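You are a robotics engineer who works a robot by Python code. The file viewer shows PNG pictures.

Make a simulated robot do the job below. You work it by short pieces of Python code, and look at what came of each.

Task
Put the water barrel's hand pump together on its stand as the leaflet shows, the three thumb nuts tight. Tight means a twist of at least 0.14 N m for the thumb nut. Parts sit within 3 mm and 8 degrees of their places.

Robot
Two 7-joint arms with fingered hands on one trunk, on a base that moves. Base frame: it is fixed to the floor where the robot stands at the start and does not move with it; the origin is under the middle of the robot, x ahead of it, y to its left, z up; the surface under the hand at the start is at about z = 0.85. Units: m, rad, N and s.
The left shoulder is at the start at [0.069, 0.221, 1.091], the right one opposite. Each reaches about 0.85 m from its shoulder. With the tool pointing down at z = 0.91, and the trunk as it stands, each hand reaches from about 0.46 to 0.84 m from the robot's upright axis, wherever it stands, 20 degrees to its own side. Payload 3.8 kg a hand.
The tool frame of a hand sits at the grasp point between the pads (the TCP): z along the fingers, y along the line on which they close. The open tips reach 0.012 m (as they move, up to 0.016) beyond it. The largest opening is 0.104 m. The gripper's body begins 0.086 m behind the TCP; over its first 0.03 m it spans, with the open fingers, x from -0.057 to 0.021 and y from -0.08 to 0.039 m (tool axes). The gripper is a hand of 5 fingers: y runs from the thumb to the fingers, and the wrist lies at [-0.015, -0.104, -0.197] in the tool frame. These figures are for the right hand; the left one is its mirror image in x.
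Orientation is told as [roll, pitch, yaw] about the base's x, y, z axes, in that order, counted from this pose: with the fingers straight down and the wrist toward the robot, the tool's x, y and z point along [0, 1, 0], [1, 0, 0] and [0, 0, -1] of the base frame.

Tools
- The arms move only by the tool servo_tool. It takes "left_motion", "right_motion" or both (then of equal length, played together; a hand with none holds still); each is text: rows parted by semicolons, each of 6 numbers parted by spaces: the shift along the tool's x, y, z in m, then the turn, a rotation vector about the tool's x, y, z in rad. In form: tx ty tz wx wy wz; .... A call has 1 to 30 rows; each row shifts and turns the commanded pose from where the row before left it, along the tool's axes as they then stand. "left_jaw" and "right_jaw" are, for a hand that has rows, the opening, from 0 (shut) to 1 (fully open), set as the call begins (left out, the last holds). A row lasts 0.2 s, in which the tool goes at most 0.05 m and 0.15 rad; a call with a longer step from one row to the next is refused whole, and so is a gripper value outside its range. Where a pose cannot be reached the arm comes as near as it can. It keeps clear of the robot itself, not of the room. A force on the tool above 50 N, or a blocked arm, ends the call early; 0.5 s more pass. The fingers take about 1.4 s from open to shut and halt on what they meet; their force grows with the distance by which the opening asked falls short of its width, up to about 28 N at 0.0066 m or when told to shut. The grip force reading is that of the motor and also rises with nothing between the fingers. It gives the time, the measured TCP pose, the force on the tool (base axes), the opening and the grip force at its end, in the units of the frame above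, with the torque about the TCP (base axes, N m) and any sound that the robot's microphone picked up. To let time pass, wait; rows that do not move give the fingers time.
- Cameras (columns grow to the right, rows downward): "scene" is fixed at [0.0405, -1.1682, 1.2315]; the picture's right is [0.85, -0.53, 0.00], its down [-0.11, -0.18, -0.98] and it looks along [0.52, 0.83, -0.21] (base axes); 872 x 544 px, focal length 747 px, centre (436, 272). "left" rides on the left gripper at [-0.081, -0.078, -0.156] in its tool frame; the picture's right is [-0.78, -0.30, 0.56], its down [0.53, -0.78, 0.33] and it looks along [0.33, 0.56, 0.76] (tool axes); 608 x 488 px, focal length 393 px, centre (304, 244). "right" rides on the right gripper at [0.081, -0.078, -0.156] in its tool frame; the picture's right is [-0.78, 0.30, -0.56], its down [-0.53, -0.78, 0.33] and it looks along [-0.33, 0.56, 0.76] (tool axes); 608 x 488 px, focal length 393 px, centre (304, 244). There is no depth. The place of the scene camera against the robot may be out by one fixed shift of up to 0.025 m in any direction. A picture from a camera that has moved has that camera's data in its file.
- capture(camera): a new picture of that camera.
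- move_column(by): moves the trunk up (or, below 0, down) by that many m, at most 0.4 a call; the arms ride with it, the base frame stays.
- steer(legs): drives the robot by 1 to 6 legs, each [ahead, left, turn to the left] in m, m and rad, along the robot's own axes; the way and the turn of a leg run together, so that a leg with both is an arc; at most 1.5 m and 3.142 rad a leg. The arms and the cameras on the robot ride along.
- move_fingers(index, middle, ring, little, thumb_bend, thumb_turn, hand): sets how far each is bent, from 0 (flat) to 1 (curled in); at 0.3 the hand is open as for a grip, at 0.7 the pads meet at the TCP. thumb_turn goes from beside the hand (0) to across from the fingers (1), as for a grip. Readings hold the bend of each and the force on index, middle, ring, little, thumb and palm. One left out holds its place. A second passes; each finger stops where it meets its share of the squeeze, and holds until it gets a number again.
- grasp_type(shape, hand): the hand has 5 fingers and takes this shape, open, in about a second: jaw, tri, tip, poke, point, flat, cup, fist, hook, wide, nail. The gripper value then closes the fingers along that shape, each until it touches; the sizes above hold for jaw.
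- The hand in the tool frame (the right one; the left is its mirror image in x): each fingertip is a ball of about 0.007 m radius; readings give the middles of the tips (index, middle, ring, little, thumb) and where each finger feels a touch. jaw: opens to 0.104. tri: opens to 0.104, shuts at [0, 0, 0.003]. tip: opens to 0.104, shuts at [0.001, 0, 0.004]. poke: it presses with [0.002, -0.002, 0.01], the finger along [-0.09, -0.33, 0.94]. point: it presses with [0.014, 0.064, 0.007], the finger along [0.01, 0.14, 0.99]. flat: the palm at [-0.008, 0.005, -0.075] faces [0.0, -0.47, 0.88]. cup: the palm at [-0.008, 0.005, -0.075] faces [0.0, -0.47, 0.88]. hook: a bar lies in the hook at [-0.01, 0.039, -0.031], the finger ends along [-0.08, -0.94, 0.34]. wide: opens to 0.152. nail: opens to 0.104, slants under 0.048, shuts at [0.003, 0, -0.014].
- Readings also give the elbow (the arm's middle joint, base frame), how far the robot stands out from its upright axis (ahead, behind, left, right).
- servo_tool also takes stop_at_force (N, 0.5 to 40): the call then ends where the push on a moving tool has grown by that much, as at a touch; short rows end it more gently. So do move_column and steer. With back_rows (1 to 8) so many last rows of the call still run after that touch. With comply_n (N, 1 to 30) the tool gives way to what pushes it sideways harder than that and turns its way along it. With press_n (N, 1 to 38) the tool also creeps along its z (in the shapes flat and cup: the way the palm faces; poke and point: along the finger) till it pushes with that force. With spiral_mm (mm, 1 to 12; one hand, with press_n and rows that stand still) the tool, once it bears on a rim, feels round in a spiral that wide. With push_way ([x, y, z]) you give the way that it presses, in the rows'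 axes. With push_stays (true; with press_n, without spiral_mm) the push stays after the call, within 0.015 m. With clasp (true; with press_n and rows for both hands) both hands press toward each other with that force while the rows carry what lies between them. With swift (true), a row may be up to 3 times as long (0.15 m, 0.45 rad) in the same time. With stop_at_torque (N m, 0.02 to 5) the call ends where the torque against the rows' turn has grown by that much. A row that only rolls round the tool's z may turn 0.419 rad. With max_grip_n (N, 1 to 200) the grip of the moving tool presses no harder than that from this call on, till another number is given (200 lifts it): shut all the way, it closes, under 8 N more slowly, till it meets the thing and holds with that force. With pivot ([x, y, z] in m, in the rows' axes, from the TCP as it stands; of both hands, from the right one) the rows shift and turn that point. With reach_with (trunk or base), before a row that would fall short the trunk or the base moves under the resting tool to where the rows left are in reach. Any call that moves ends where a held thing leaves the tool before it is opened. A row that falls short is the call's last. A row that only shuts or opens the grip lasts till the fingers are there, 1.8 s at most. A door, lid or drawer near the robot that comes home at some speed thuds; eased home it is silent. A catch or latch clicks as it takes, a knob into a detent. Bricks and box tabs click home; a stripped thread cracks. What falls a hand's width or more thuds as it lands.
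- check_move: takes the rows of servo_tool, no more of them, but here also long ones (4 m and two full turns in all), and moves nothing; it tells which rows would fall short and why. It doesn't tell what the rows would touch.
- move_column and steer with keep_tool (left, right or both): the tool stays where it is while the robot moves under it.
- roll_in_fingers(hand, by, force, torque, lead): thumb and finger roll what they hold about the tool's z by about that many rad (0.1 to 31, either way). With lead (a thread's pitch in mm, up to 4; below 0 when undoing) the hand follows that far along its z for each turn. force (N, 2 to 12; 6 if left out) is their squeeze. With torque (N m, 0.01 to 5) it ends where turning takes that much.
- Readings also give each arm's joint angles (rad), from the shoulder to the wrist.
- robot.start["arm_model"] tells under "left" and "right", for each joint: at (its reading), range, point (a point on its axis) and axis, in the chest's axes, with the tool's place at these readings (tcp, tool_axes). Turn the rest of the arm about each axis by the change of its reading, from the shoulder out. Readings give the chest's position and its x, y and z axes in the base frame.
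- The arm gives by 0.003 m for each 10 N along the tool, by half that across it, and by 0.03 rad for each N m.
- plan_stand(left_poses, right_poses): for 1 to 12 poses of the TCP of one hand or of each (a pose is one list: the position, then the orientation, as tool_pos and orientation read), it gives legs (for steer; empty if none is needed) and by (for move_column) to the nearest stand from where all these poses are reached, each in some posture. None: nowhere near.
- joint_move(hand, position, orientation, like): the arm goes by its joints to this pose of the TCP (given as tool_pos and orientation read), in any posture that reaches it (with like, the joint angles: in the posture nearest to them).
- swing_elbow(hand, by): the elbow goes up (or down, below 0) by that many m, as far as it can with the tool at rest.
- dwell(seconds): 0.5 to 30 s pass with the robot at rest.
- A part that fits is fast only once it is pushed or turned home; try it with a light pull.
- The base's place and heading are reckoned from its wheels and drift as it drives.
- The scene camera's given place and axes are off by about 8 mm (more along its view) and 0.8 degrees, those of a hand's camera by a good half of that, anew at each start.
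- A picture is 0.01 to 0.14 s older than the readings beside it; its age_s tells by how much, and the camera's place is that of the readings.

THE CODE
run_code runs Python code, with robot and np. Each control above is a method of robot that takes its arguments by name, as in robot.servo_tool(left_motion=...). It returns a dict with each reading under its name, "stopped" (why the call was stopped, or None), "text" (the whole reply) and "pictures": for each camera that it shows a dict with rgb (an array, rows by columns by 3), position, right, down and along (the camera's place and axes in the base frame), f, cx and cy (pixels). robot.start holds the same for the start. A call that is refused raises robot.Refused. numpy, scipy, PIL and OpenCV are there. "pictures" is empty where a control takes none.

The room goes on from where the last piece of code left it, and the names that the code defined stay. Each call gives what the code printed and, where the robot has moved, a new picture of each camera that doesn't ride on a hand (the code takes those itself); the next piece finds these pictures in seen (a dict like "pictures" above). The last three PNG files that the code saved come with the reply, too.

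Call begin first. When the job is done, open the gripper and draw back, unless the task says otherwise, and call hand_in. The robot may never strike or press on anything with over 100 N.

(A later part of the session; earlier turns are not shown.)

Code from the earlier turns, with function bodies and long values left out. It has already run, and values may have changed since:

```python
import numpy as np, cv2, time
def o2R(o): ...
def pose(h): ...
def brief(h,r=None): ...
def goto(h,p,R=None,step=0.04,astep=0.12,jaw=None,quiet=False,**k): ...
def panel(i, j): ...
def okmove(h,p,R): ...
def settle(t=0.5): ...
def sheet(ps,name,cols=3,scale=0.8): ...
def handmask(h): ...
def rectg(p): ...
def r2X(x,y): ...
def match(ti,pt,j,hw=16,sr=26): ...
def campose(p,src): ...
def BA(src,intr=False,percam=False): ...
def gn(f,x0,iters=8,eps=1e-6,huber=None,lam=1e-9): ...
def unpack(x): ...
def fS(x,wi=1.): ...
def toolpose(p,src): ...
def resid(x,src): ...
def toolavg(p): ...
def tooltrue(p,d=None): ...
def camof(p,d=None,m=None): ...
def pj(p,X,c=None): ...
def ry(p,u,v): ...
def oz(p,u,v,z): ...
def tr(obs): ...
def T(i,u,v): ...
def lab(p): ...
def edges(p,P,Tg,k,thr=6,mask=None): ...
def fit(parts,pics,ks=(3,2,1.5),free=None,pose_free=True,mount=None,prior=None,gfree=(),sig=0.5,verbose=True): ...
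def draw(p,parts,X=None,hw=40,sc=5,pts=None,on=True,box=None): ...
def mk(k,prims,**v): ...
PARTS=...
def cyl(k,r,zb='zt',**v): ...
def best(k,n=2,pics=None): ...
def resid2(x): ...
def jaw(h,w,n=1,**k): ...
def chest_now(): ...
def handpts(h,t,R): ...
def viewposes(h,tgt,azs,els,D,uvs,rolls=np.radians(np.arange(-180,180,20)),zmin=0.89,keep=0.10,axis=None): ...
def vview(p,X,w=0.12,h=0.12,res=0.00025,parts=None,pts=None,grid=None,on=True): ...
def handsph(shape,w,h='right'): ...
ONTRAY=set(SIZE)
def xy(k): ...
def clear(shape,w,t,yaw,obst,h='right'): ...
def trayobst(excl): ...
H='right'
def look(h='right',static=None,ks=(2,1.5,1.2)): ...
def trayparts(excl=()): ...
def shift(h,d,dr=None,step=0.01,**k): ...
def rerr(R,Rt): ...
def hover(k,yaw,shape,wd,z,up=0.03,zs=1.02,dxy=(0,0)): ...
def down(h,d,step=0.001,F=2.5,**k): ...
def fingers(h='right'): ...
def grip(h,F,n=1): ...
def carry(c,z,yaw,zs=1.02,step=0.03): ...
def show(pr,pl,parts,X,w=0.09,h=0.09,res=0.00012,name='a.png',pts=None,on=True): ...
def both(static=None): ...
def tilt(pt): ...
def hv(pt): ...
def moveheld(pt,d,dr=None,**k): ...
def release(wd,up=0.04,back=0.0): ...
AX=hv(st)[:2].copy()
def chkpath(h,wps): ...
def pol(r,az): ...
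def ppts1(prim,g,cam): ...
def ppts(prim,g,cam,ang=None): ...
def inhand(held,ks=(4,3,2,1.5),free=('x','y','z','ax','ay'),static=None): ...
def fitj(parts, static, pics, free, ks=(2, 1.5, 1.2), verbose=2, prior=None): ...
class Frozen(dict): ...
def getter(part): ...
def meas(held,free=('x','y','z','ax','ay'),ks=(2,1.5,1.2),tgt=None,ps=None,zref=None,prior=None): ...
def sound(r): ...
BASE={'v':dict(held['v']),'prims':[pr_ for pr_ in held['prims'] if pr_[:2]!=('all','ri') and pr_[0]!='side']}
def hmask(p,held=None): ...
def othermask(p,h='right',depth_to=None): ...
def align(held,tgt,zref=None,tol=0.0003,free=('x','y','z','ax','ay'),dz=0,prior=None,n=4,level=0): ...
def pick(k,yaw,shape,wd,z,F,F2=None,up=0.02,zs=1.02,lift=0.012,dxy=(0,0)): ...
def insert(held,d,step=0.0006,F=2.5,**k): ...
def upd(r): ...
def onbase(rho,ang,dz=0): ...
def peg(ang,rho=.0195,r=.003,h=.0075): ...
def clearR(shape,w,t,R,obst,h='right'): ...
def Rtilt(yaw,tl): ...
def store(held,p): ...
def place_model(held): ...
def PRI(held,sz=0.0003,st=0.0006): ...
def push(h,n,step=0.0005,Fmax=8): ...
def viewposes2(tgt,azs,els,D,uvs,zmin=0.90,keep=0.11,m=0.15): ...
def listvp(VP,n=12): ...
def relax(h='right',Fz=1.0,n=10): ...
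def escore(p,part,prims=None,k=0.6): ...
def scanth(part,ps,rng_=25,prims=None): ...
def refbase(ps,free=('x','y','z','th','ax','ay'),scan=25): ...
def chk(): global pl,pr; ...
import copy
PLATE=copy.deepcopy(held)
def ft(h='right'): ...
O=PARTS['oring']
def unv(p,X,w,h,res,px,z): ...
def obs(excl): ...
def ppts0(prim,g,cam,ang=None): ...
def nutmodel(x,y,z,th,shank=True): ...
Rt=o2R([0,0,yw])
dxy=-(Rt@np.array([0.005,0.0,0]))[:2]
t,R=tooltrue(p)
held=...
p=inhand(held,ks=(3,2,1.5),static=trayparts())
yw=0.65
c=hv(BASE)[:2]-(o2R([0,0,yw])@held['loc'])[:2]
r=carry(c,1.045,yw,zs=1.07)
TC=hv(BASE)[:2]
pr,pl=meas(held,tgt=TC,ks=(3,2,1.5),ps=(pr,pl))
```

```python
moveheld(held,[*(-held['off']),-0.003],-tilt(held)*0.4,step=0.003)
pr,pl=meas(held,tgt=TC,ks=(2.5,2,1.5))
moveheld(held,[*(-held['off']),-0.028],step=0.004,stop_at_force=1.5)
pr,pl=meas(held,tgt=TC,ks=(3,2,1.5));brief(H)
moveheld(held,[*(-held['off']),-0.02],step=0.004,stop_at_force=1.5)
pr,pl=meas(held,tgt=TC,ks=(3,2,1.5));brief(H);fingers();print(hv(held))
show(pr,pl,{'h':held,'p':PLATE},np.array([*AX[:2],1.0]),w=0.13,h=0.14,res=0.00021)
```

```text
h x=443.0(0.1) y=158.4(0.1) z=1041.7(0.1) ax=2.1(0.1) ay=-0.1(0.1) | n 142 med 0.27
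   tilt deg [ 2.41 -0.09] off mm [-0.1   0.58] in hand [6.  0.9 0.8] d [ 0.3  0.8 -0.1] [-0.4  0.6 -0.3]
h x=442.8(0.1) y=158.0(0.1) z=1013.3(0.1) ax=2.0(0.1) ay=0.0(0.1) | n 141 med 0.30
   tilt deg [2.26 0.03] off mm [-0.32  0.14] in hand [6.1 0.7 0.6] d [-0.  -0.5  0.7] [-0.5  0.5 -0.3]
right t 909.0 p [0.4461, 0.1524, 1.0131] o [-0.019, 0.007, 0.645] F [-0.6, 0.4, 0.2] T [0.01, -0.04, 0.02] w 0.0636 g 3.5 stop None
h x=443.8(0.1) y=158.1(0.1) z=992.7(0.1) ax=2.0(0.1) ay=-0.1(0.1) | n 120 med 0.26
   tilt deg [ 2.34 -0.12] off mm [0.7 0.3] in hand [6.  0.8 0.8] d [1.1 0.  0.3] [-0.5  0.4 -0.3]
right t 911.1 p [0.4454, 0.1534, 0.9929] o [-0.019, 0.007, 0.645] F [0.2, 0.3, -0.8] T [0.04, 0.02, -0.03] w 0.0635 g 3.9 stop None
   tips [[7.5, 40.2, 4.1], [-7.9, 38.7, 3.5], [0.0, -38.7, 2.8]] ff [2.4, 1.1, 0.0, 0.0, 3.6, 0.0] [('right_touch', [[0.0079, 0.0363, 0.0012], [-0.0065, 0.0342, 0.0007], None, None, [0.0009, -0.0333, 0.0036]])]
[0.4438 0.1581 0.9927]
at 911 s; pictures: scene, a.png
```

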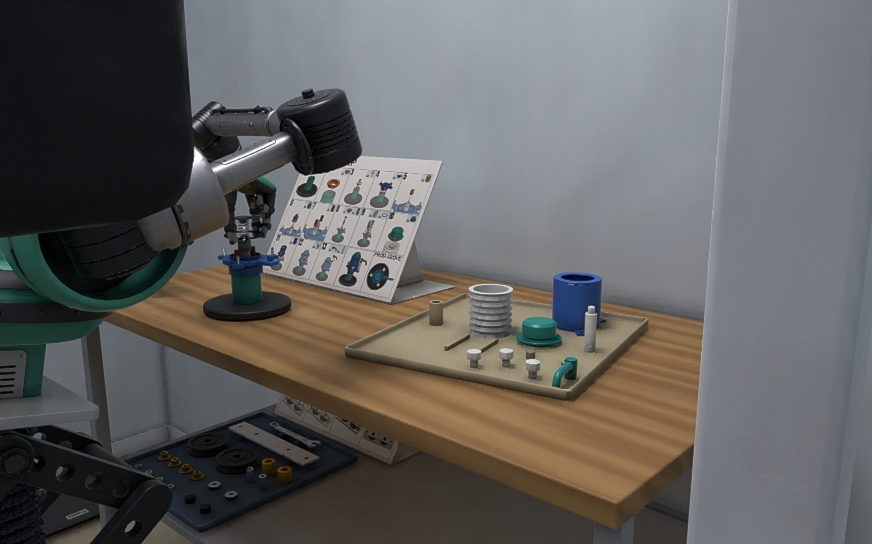

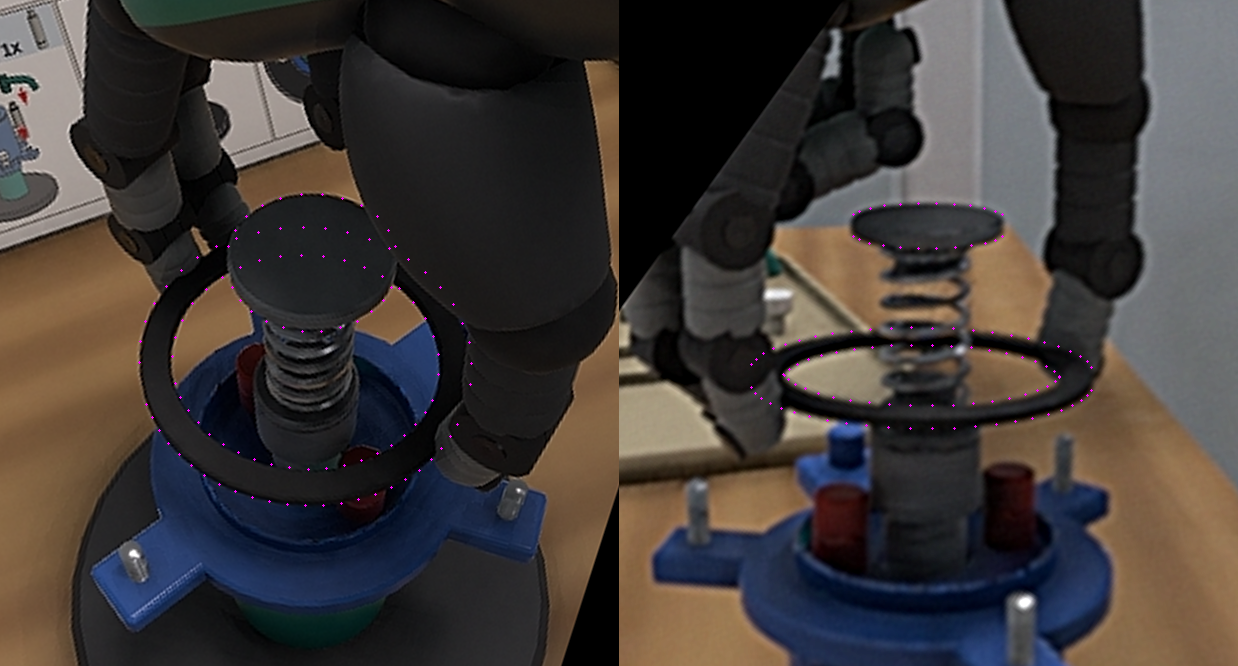

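```python
def platechk():
    Pc=copy.deepcopy(PLATE);fit({'p':Pc},[pr,pl],ks=(2.5,1.5),pose_free=False,free=('x','y'),verbose=False);d=(hv(Pc)-hv(PLATE))[:2];print('   plate moved',(d*1000).round(1));return np.linalg.norm(d)
for dz in(-0.012,-0.010,-0.006):
    r=moveheld(held,[*(-held['off']),dz],step=0.002,stop_at_force=1.5)
    pr,pl=meas(held,tgt=TC,ks=(3,2,1.5));brief(H)
    if platechk()>0.0015 or r['stopped']: break
fingers();print(hv(held))
show(pr,pl,{'h':held,'p':PLATE},np.array([*AX[:2],0.99]),w=0.13,h=0.14,res=0.00021)
```

```text
h x=442.5(0.1) y=157.7(0.1) z=981.3(0.1) ax=2.1(0.1) ay=-0.5(0.1) | n 136 med 0.39
   tilt deg [ 2.42 -0.58] off mm [-0.63 -0.1 ] in hand [6.  0.8 0.8] d [-0.3  0.7  0. ] [-0.2  0.6 -0.4]
right t 913.4 p [0.4454, 0.1522, 0.9823] o [-0.019, 0.007, 0.645] F [0.1, -0.4, 0.4] T [0.03, 0.02, 0.02] w 0.0635 g 4.1 stop None
   plate moved [0.3 0. ]
h x=443.2(0.1) y=158.0(0.1) z=971.3(0.1) ax=2.1(0.1) ay=-0.1(0.2) | n 128 med 0.36
   tilt deg [ 2.39 -0.07] off mm [0.03 0.16] in hand [6.1 0.8 0.7] d [-0.3  0.4  0.1] [-0.5  0.4 -0.4]
right t 915.4 p [0.446, 0.1516, 0.9726] o [-0.019, 0.007, 0.645] F [-0.6, 0.8, 0.2] T [0.0, 0.01, 0.01] w 0.0635 g 4.1 stop None
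   plate moved [ 0.1 -0.1]
h x=443.1(0.1) y=157.8(0.1) z=965.5(0.1) ax=2.2(0.2) ay=-0.5(0.2) | n 103 med 0.31
   tilt deg [ 2.51 -0.58] off mm [-0.04  0.  ] in hand [6.1 0.6 0.7] d [-0.4 -0.5  0.1] [-0.5  0.3 -0.4]
right t 917.0 p [0.4461, 0.1528, 0.9661] o [-0.019, 0.007, 0.645] F [-0.5, -0.7, 0.2] T [0.01, 0.0, 0.02] w 0.0635 g 3.5 stop None
   plate moved [0.4 0.2]
   tips [[7.5, 40.2, 4.1], [-7.9, 38.7, 3.5], [0.0, -38.7, 2.8]] ff [2.3, 1.1, 0.0, 0.0, 3.6, 0.0] [('right_touch', [[0.0075, 0.0361, 0.0], [-0.0061, 0.0334, 0.001], None, None, [0.001, -0.0332, 0.0025]])]
[0.4431 0.1578 0.9655]
at 917 s; pictures: scene, a.png
```

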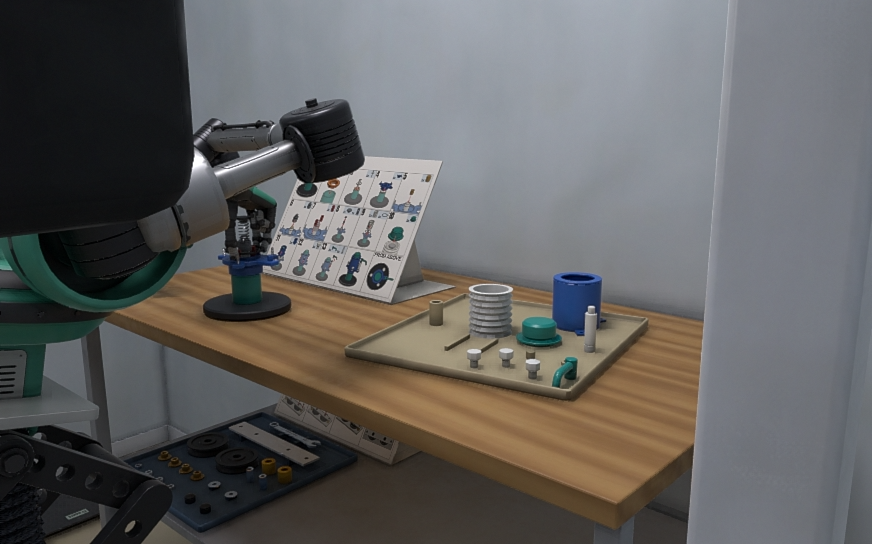

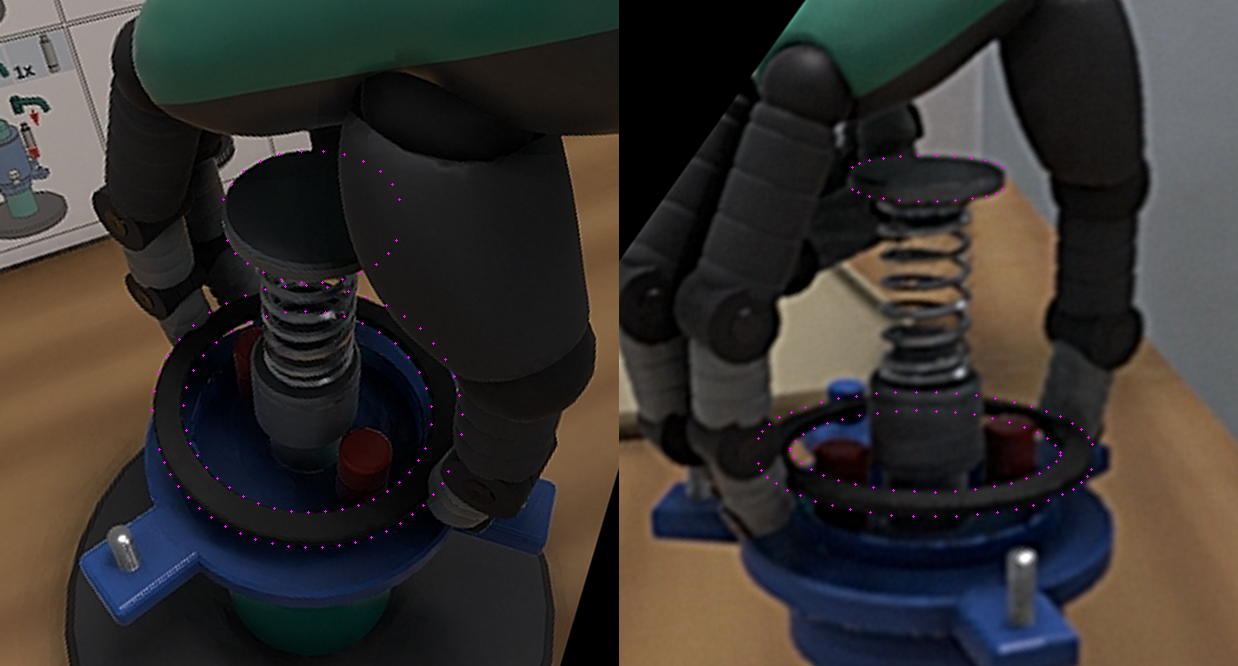

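```python
w=insert(held,0.009,step=0.0008,F=1.5)
pr,pl=meas(held,tgt=TC,ks=(2.5,2,1.5));print(hv(held));platechk()
refbase((pr,pl),scan=0);TC=hv(BASE)[:2];print((hv(held)[:2]-TC)*1000)
show(pr,pl,{'h':held},np.array([*AX[:2],0.97]),w=0.12,h=0.1,res=0.00018)
```

```text
right t 919.7 p [0.446, 0.1523, 0.9599] o [-0.02, 0.005, 0.644] F [-0.3, -0.2, 1.3] T [0.01, -0.05, 0.0] w 0.0636 g 4.0 stop None
   tips [[7.5, 40.2, 4.1], [-7.9, 38.7, 3.5], [0.0, -38.7, 2.8]] ff [2.3, 2.3, 0.0, 0.0, 3.6, 0.1] [('right_touch', [[0.008, 0.0364, -0.0003], [-0.0053, 0.0361, 0.0069], None, None, [0.001, -0.0323, 0.0032]])]
went 6.2 mm [] stopped
h x=442.7(0.1) y=158.0(0.1) z=960.6(0.1) ax=2.0(0.2) ay=-0.2(0.2) | n 109 med 0.37
   tilt deg [ 2.29 -0.28] off mm [-0.46  0.19] in hand [6.1 0.5 0.7] d [-0.4 -0.2  0.6] [-0.4  0.5 -0.5]
[0.4427 0.158  0.9606]
   plate moved [0.6 0.3]
b x=443.0(0.1) y=157.7(0.1) z=948.4(0.2) th=-52.5(0.1) ax=-0.0(0.1) ay=0.4(0.1) | n 219 med 0.42
   base off [0.61 0.09] z 0.9484 th -60.15 tilt [-0.05  0.49]
[-0.3131  0.2883]
at 920 s; pictures: scene, a.png
```

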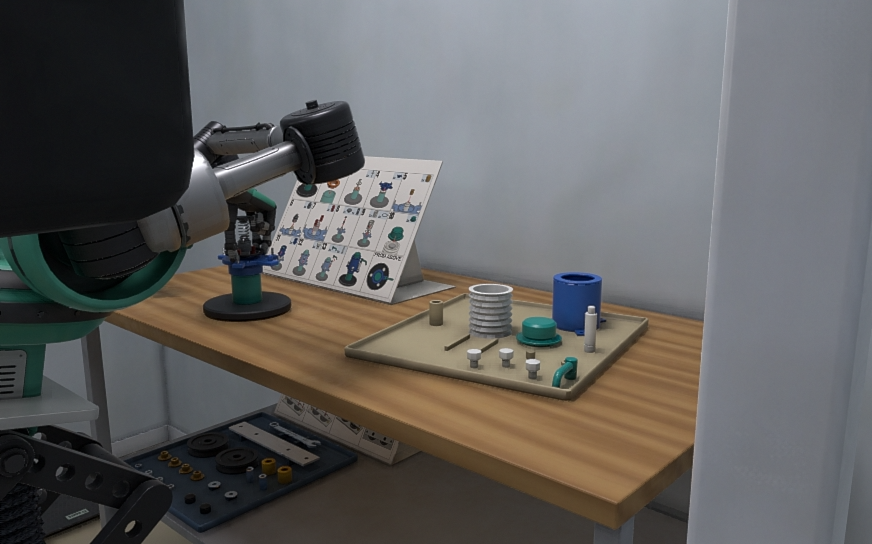

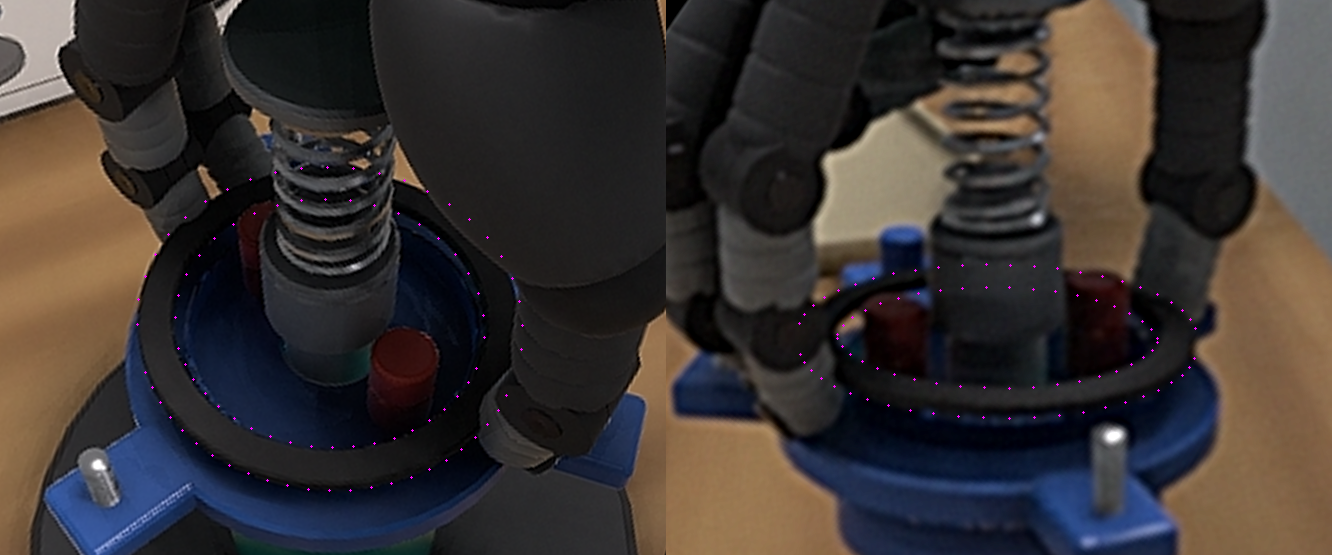

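```python
down(H,-0.0008,0.001,None);settle()
jaw(H,0.078);settle(0.8);fingers()
pr,pl=both()
held['v'].update(z=0.9515,ax=0,ay=0);held['prims']=[('far','r','z',48),('near','r','z-T',48)]
show(pr,pl,{'h':held},np.array([*AX[:2],0.965]),w=0.12,h=0.1,res=0.00018)
```

```text
tips [[8.6, 47.4, 3.7], [-7.9, 46.4, 4.5], [-0.5, -47.0, 2.7]] ff [0.0, 0.0, 0.1, 0.1, 0.0, 0.0] []
at 923 s; pictures: scene, a.png
```

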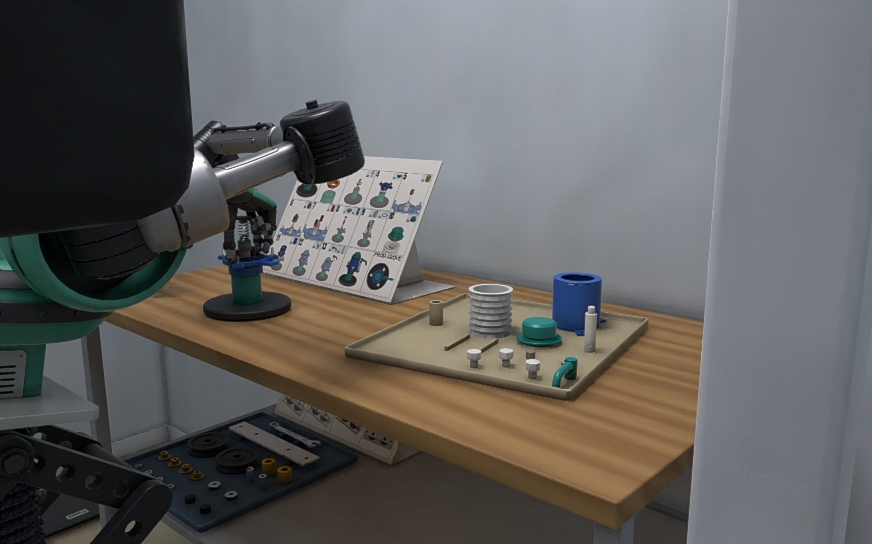

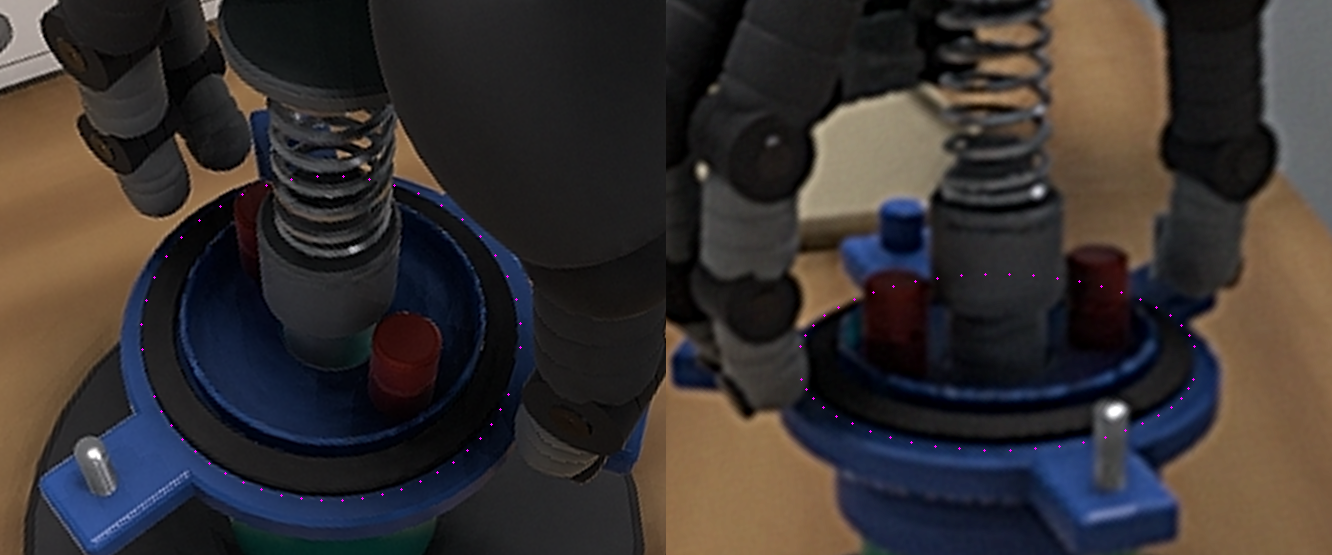

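```python
r=down(H,-0.05,0.004,None);r=down(H,-0.05,0.01,None);settle();brief(H)
pr,pl=both();refbase((pr,pl));TC=hv(BASE)[:2]
pr,pl=meas(held,tgt=TC,ks=(3,2,1.5),ps=(pr,pl));print(hv(held));platechk()
RING=copy.deepcopy(held)
show(pr,pl,{'h':held},np.array([*AX[:2],0.975]),w=0.12,h=0.12,res=0.00018)
```

```text
right t 927.9 p [0.4465, 0.1533, 1.0618] o [-0.02, 0.007, 0.644] F [0.6, -0.8, -0.1] T [0.0, 0.04, 0.0] w 0.0768 g 0.1 stop None
b x=442.8(0.1) y=157.7(0.1) z=948.5(0.2) th=-52.8(0.1) ax=-0.1(0.1) ay=0.2(0.1) | n 285 med 0.38
   base off [0.45 0.12] z 0.9485 th -60.53 tilt [-0.16  0.24]
h x=443.1(0.1) y=158.3(0.1) z=951.7(0.1) ax=0.7(0.2) ay=0.3(0.2) | n 78 med 0.13
   tilt deg [0.75 0.37] off mm [0.24 0.59] in hand [  8.9   1.2 109.9] d [-0.2 -0.6  0.3] [-0.5  0.6 -0.1]
[0.4431 0.1583 0.9517]
   plate moved [-0.  -0.3]
at 928 s; pictures: scene, a.png
```

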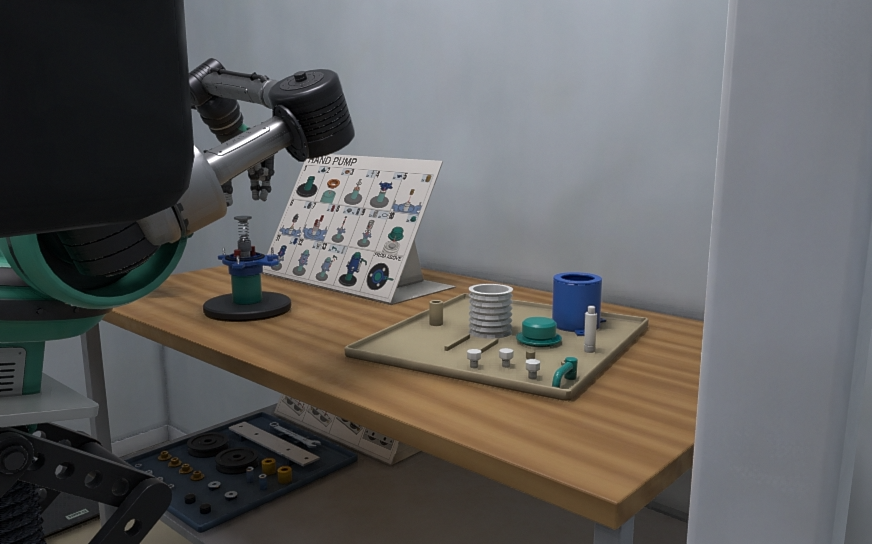

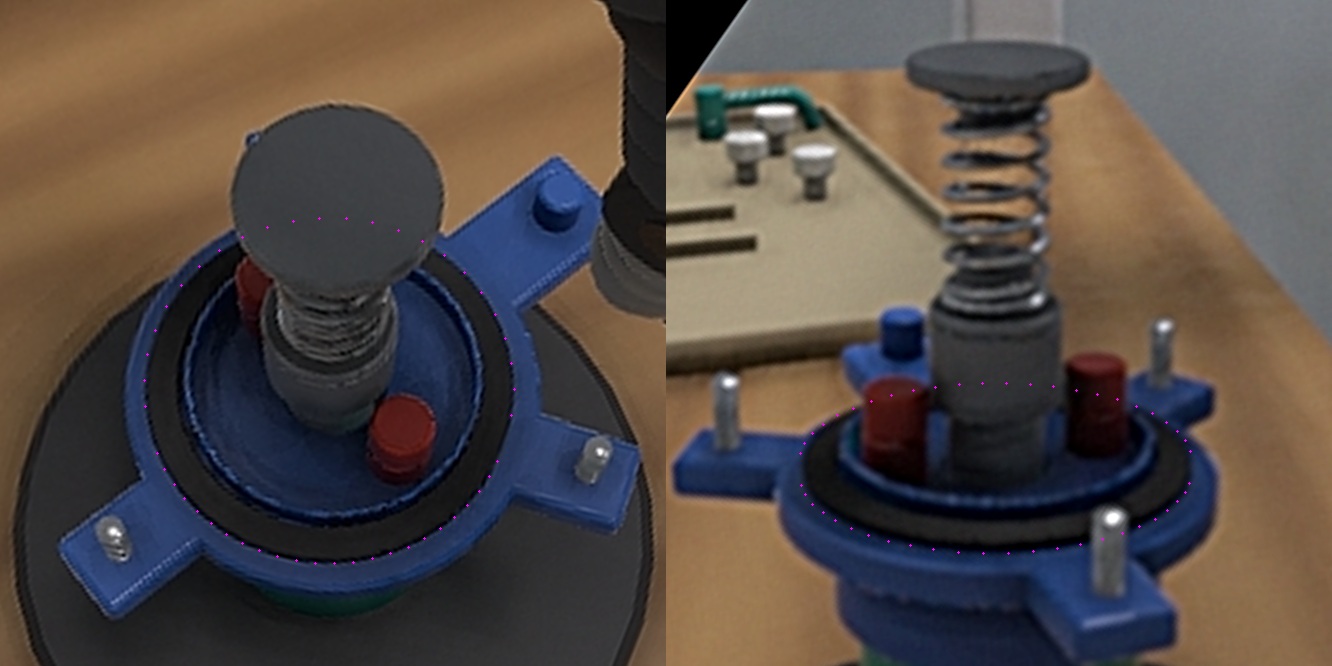

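```python
t,R=pose(H)
goto(H,[*t[:2],1.075],R,step=0.015,quiet=True)
for yw in(0.0,0.3,0.6,0.9): print(yw,clear('tri',0.088,[*xy('bellows'),0.927],yw,obs(['bellows'])))
print(chkpath(H,[([*xy('bellows'),1.05],[0,0,0.45]),([*xy('bellows'),0.925],[0,0,0.45]),([*xy('bellows'),1.115],[0,0,0.45]),([*AX[:2],1.115],[0,0,0.65]),([*AX[:2],1.02],[0,0,0.65])]))
p=hover('bellows',0.45,'tri',0.088,0.927,up=0.025,zs=1.04)
B=PARTS['bellows']
sheet([vview(p,[*xy('bellows'),0.9],0.13,0.14,0.00018,{'s':B})],'a.png',1,1)
```

```text
0.0 (np.float64(0.04599459565923733), 'button')
0.3 (np.float64(0.05820864873029342), 'housing')
0.6 (np.float64(0.060382672464623734), 'button')
0.9 (np.float64(0.04804061780073697), 'button')
every row is in reach
hover err mm [-2.15  0.71 -0.03] mrad [1.  5.4 1.8] d [-0.8  0.6  0.1 -0.2 -0.2 -0. ]
hover err mm [-0.04 -1.08 -0.01] mrad [-3.1 -1.7  1.7] d [ 0.1  0.2 -0.2 -0.1  0.2 -0.4]
hover err mm [ 0.32 -0.31 -0.78] mrad [-2.6 -1.7  1.1] d [ 0.4  0.5 -0.8  0.2  0.4 -0.3]
right t 935.9 p [0.7346, -0.207, 0.9538] o [0.004, -0.001, 0.449] F [0.1, -0.4, -0.6] T [0.02, 0.0, 0.01] w 0.0867 g 0.1 stop None
at 936 s; pictures: scene, a.png
```

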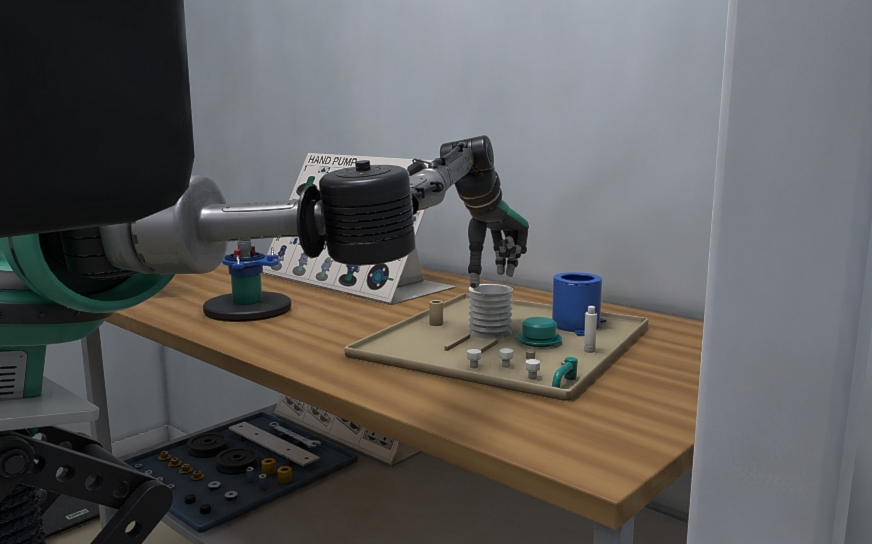

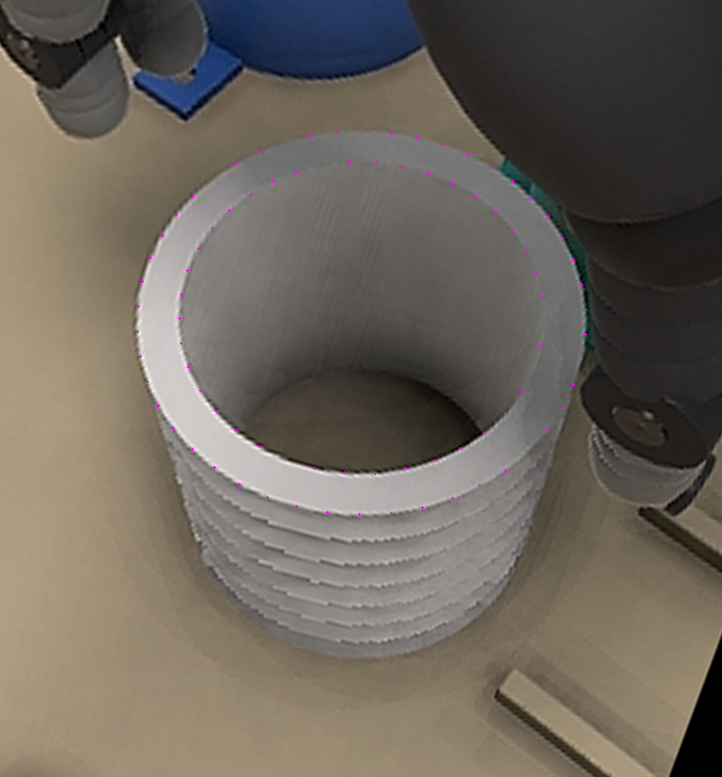

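```python
ok=pick('bellows',0.45,'tri',0.088,0.926,5,F2=8,up=0.018,zs=0.94,lift=0.012)
p=look(H,trayparts());t,R=tooltrue(p);brief(H)
held={'v':dict(x=xy('bellows')[0],y=xy('bellows')[1],z=t[2]+0.0018,ax=0,ay=0,r=0.036,ri=0.0293,L=0.0722),'prims':[('all','r','z',48),('all','ri','z',40),('near','r','z-L',40)]}
p=inhand(held,ks=(3,2,1.5),static=trayparts())
sheet([vview(p,hv(held)-[0,0,.03],0.13,0.14,0.00018,{'s':held})],'a.png',1,1)
```

```text
hover err mm [-1.2  -0.03  0.27] mrad [ 4.6 -6.5  1.8] d [ 0.1  0.   0.3 -0.1  0.1 -0.3]
hover err mm [-0.18  0.04  0.47] mrad [ 2.4  4.3 -7.2] d [ 0.1  0.5 -0.3 -0.  -0.1  0.4]
right t 938.5 p [0.7352, -0.2081, 0.9443] o [-0.004, -0.003, 0.456] F [-0.2, 0.6, -0.4] T [-0.01, 0.0, -0.02] w 0.0867 g 0.0 stop None
at grasp err [ 0.3  -0.02 -0.59]
right t 943.1 p [0.7343, -0.2085, 0.9261] o [-0.004, -0.003, 0.456] F [1.0, 0.2, 0.2] T [0.03, -0.01, -0.02] w 0.0642 g 5.1 stop None
   tips [[9.3, 38.4, 4.4], [-10.0, 38.7, 4.4], [0.0, -41.8, 2.6]] ff [2.8, 2.3, 0.0, 0.0, 4.8, 0.0] [('right_touch', [[0.0071, 0.0341, 0.0041], [-0.0077, 0.0345, 0.0039], None, None, [-0.0018, -0.0357, 0.0032]])]
right t 944.8 p [0.7343, -0.2085, 0.9261] o [-0.004, -0.003, 0.456] F [-0.6, -0.2, 0.2] T [-0.03, 0.02, -0.01] w 0.0641 g 8.4 stop None
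   tips [[8.9, 37.9, 3.6], [-10.0, 38.7, 4.4], [-1.5, -41.4, 2.8]] ff [4.5, 3.4, 0.0, 0.2, 7.6, 0.0] [('right_touch', [[0.0073, 0.0338, 0.0037], [-0.0074, 0.0346, 0.004], None, None, [-0.0026, -0.0363, 0.0024]])]
   tips [[8.9, 37.9, 3.6], [-10.0, 38.7, 4.4], [-0.1, -41.1, 3.1]] ff [4.5, 3.5, 0.0, 0.0, 7.6, 0.0] [('right_touch', [[0.0066, 0.0343, 0.0041], [-0.0076, 0.034, 0.004], None, None, [-0.002, -0.0357, 0.0029]])]
right t 947.1 p [0.7349, -0.2076, 0.9385] o [-0.004, -0.003, 0.456] F [0.4, 0.6, -0.7] T [0.01, 0.02, 0.04] w 0.0641 g 8.1 stop None
in hand mm [-0.8 -0.6 -1.5] tilt [-0.3  0.1] th 0.0
at 947 s; pictures: scene, a.png
```

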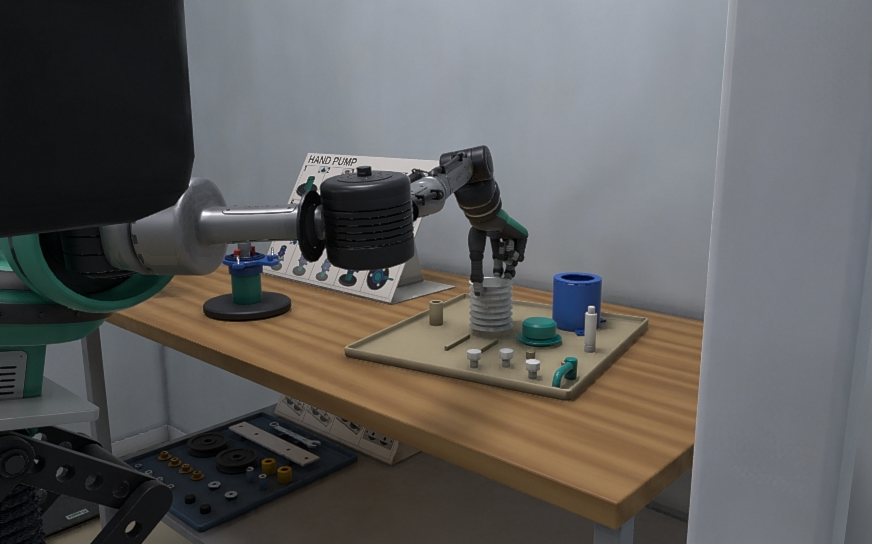

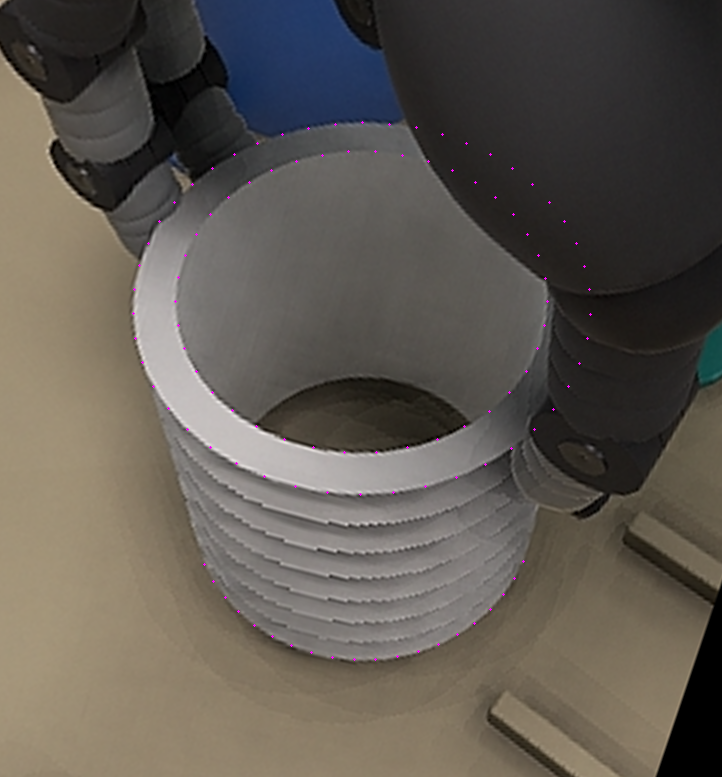

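```python
store(held,p)
yw=0.65;c=hv(BASE)[:2]-(o2R([0,0,yw])@held['loc'])[:2]
r=carry(c,1.107,yw,zs=1.12)
place_model(held);fingers()
BASE['prims']=[q for q in BASE['prims'] if q[1]!='rc']
pr,pl=both();refbase((pr,pl));TC=hv(BASE)[:2]
pr,pl=meas(held,tgt=TC,zref=-0.0722,ks=(3,2,1.5),ps=(pr,pl));print(hv(held))
show(pr,pl,{'h':held},np.array([*AX[:2],1.02]),w=0.14,h=0.18,res=0.00024)
```

```text
right t 956.0 p [0.4409, 0.1586, 1.1078] o [-0.002, 0.001, 0.647] F [-0.4, 0.5, 0.5] T [-0.01, -0.02, -0.02] w 0.0641 g 8.4 stop None
   tips [[8.9, 37.9, 3.6], [-10.0, 38.7, 4.4], [-0.1, -41.1, 3.1]] ff [4.5, 3.4, 0.0, 0.0, 7.6, 0.1] [('right_touch', [[0.0069, 0.034, 0.0039], [-0.0081, 0.0344, 0.0042], None, None, [-0.0019, -0.0353, 0.0037]])]
b x=442.9(0.1) y=157.8(0.1) z=948.5(0.2) th=-52.7(0.1) ax=-0.4(0.1) ay=0.0(0.1) | n 217 med 0.41
   base off [0.48 0.14] z 0.9485 th -60.42 tilt [-0.43  0.02]
h x=441.8(0.2) y=158.1(0.2) z=1108.6(0.1) ax=-0.3(0.1) ay=0.2(0.1) | n 82 med 0.08
   tilt deg [-0.32  0.18] off mm [-1.31 -0.09] in hand [-0.8 -0.5 -1.5] d [-0.1  0.1 -0.1] [-0.4  0.6  0. ]
[0.4418 0.1581 1.1086]
at 956 s; pictures: scene, a.png
```

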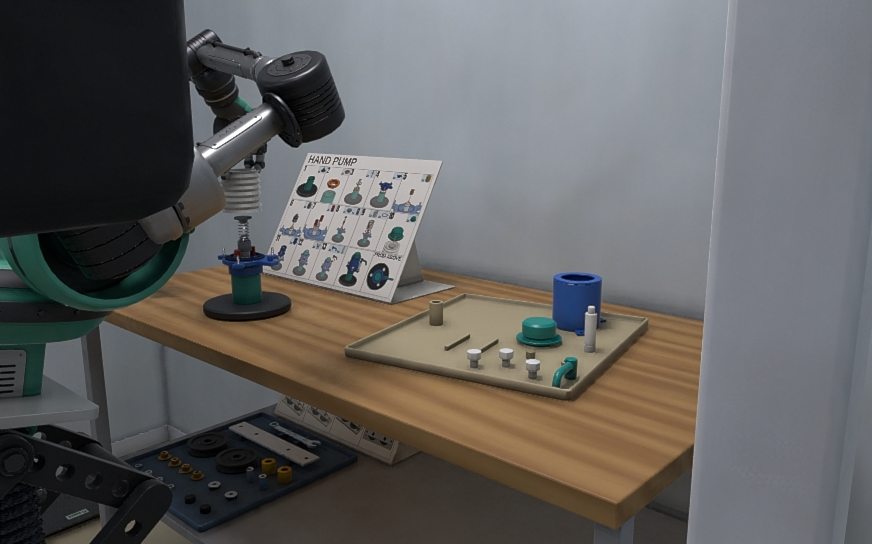

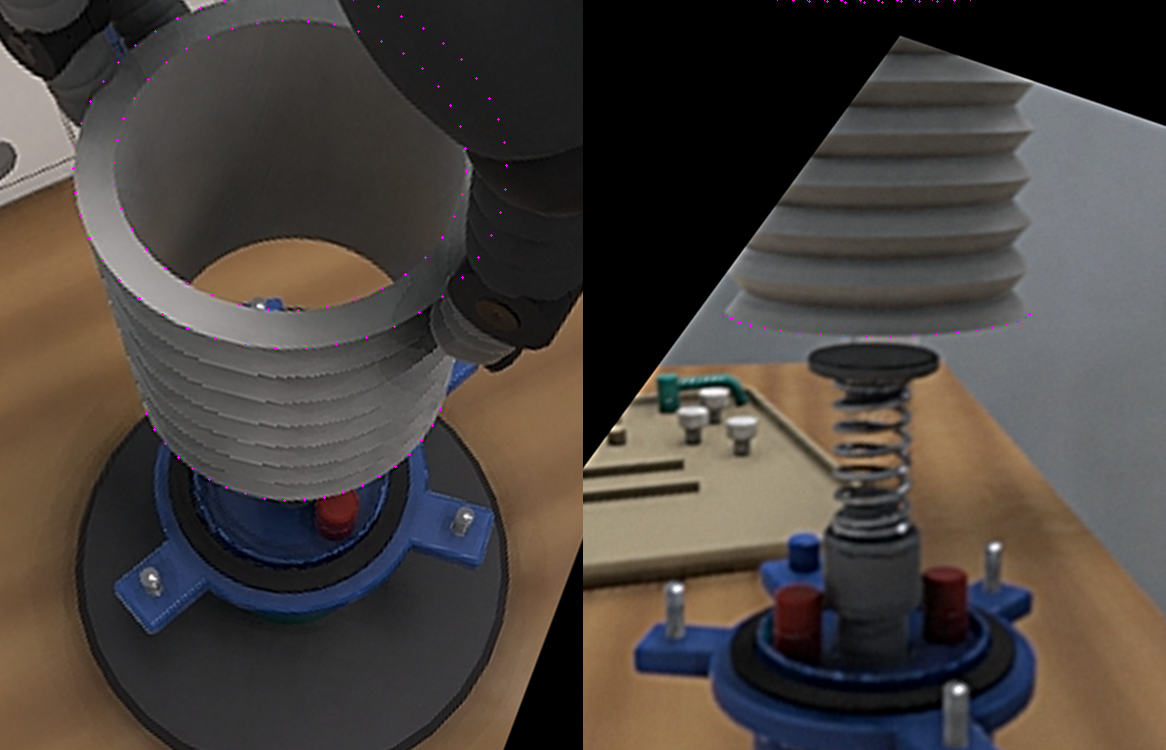

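```python
Lb=-0.0722
for dz in(-0.03,-0.032,-0.016):
    r=moveheld(held,[*(-held['off']),dz],step=0.004,stop_at_force=2)
    pr,pl=meas(held,tgt=TC,zref=Lb,ks=(3,2,1.5));brief(H)
    if r['stopped']: break
print(hv(held))
if not r['stopped']:
    if np.linalg.norm(held['off'])>0.0004: pr,pl=align(held,TC,zref=Lb,tol=0.0004,n=3)
    w=insert(held,0.012,step=0.0008,F=2.2)
    pr,pl=meas(held,tgt=TC,zref=Lb,ks=(3,2,1.5));print(hv(held))
show(pr,pl,{'h':held},np.array([*AX[:2],0.985]),w=0.13,h=0.13,res=0.0002)
```

```text
h x=442.6(0.2) y=158.5(0.1) z=1078.4(0.1) ax=0.8(0.1) ay=1.1(0.1) | n 140 med 0.16
   tilt deg [0.92 1.21] off mm [-1.75  1.91] in hand [-0.3 -0.7 -1.4] d [-0.1  0.9  0.3] [-0.1  0.  -0.2]
right t 958.6 p [0.4424, 0.1583, 1.0766] o [-0.002, 0.001, 0.647] F [0.4, -0.4, -0.8] T [-0.03, 0.02, 0.0] w 0.0639 g 8.2 stop None
h x=444.9(0.1) y=156.4(0.1) z=1046.3(0.1) ax=0.8(0.1) ay=1.0(0.1) | n 161 med 0.19
   tilt deg [0.89 1.16] off mm [ 0.61 -0.2 ] in hand [-0.5 -0.6 -1.4] d [0.3 0.7 0.9] [-0.3  0.2 -0.3]
right t 961.3 p [0.4442, 0.1572, 1.0433] o [-0.002, 0.001, 0.647] F [-0.7, 0.1, -0.5] T [-0.04, 0.02, 0.03] w 0.0648 g 8.1 stop None
h x=444.9(0.1) y=156.1(0.1) z=1029.9(0.1) ax=0.6(0.1) ay=0.8(0.1) | n 130 med 0.10
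   tilt deg [0.74 0.97] off mm [ 0.78 -0.75] in hand [-0.8 -0.6 -1.1] d [-0.6  0.8 -0.3] [-0.3  0.5  0.1]
right t 963.2 p [0.4454, 0.1564, 1.0289] o [-0.002, 0.001, 0.647] F [0.0, -0.5, 0.8] T [-0.03, -0.02, 0.0] w 0.0657 g 7.9 stop None
[0.4449 0.1561 1.0299]
h x=443.9(0.1) y=156.7(0.1) z=1030.4(0.1) ax=0.5(0.1) ay=0.5(0.1) | n 153 med 0.16
   tilt deg [0.59 0.55] off mm [ 0.36 -0.31] in hand [-0.8 -0.8 -1.3] d [-0.6 -0.6  0.5] [-0.3  0.3 -0.2]
h x=442.9(0.1) y=156.8(0.1) z=1030.3(0.1) ax=0.5(0.1) ay=0.4(0.1) | n 150 med 0.15
   tilt deg [0.6  0.45] off mm [-0.58 -0.19] in hand [-0.7 -0.9 -1.4] d [-0.7 -0.   0.6] [-0.3  0.4 -0.3]
h x=443.4(0.1) y=157.1(0.1) z=1029.9(0.1) ax=0.4(0.1) ay=0.5(0.1) | n 135 med 0.15
   tilt deg [0.45 0.54] off mm [-0.12 -0.13] in hand [-0.7 -0.7 -1. ] d [-0.2  0.3  0.2] [-0.3  0.5  0.1]
right t 969.4 p [0.4425, 0.1576, 1.0238] o [0.0, -0.001, 0.644] F [0.2, 0.3, 1.6] T [0.02, -0.01, -0.01] w 0.0639 g 8.3 stop None
   tips [[8.2, 38.4, 4.9], [-8.6, 38.1, 4.4], [0.0, -41.9, 2.8]] ff [4.3, 3.8, 0.1, 0.0, 7.7, 0.1] [('right_touch', [[0.0064, 0.0332, 0.0045], [-0.0082, 0.0335, 0.0039], None, None, [-0.0015, -0.0358, 0.003]])]
went 3.9 mm [] stopped
h x=443.4(0.1) y=157.0(0.1) z=1024.9(0.1) ax=0.1(0.1) ay=0.3(0.1) | n 149 med 0.18
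   tilt deg [0.12 0.3 ] off mm [ 0.19 -0.65] in hand [-0.7 -0.9 -1.6] d [ 0.2  0.3 -0.1] [-0.4  0.5 -0.4]
[0.4434 0.157  1.0249]
at 969 s; pictures: scene, a.png
```

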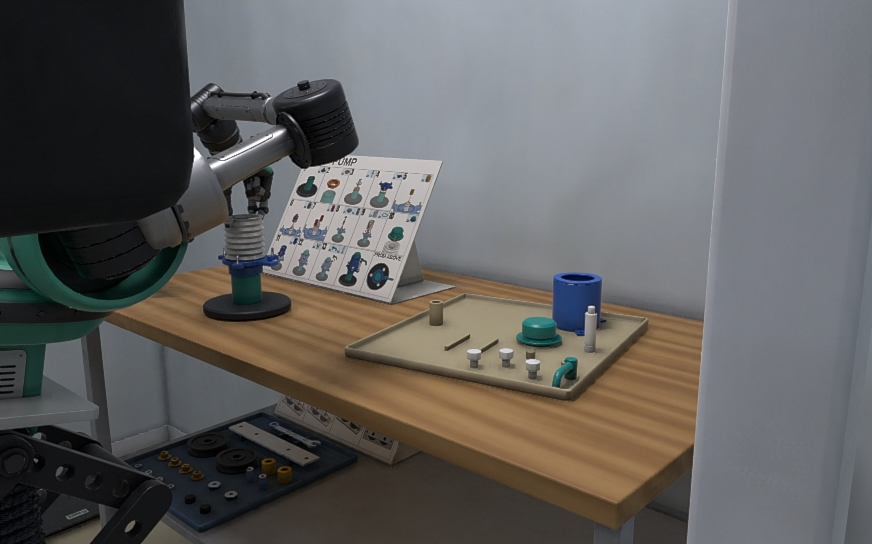

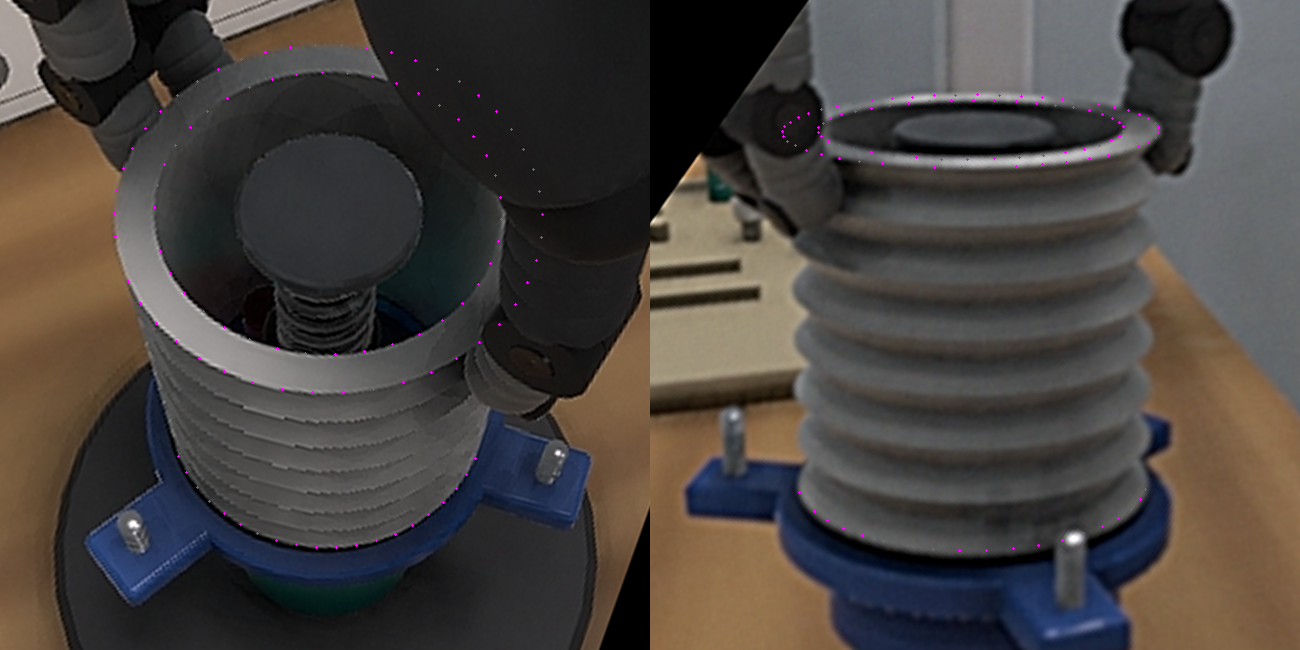

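```python
push(H,4,0.0008,4)
pr,pl=meas(held,tgt=TC,zref=Lb,ks=(2,1.5));print(hv(held))
relax()
release(0.086,up=0.04)
pr,pl=both();refbase((pr,pl));TC=hv(BASE)[:2]
pr,pl=meas(held,tgt=TC,zref=Lb,ks=(3,2,1.5),ps=(pr,pl));print(hv(held));platechk()
BEL=copy.deepcopy(held)
show(pr,pl,{'h':held},np.array([*AX[:2],0.985]),w=0.13,h=0.13,res=0.0002,on=False)
```

```text
p [0.4424, 0.1576, 1.0238] F [-0.51, 0.33, 1.29] 
  p [0.4425, 0.1577, 1.0234] F [-0.18, 0.06, 2.66] 
  p [0.4425, 0.1574, 1.023] F [0.26, -0.55, 2.81] 
  p [0.4425, 0.1575, 1.0228] F [0.32, -0.05, 4.59] 
h x=443.5(0.1) y=156.9(0.1) z=1024.9(0.1) ax=0.1(0.1) ay=0.2(0.1) | n 150 med 0.15
   tilt deg [0.11 0.28] off mm [ 0.29 -0.74] in hand [-0.9 -0.7 -2.3] d [ 0.5 -0.2  0. ] [-0.1  0.3 -0.5]
[0.4435 0.1569 1.0249]
relaxed [-0.16, -0.04, -0.5]
   tips [[8.6, 50.6, 4.1], [-9.3, 50.0, 3.9], [-0.4, -51.2, 2.5]] ff [0.0, 0.0, 0.0, 0.0, 0.0, 0.0] []
right t 981.5 p [0.4429, 0.1581, 1.0634] o [0.0, 0.0, 0.643] F [-0.7, 0.1, 0.2] T [0.02, 0.0, 0.01] w 0.0842 g 0.1 stop None
b x=443.1(0.1) y=157.6(0.1) z=948.5(0.2) th=-53.0(0.1) ax=-0.4(0.1) ay=0.1(0.1) | n 202 med 0.43
   base off [0.7 0. ] z 0.9485 th -60.69 tilt [-0.49  0.09]
h x=443.4(0.1) y=157.2(0.1) z=1025.1(0.1) ax=0.1(0.1) ay=0.2(0.1) | n 195 med 0.15
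   tilt deg [0.16 0.23] off mm [ 0.07 -0.26] in hand [-0.6 -0.5 38.2] d [ 0.3 -0.2  0.3] [-0.3  0.5 -0.2]
[0.4434 0.1572 1.0251]
   plate moved [-0.  -0.6]
at 982 s; pictures: scene, a.png
```

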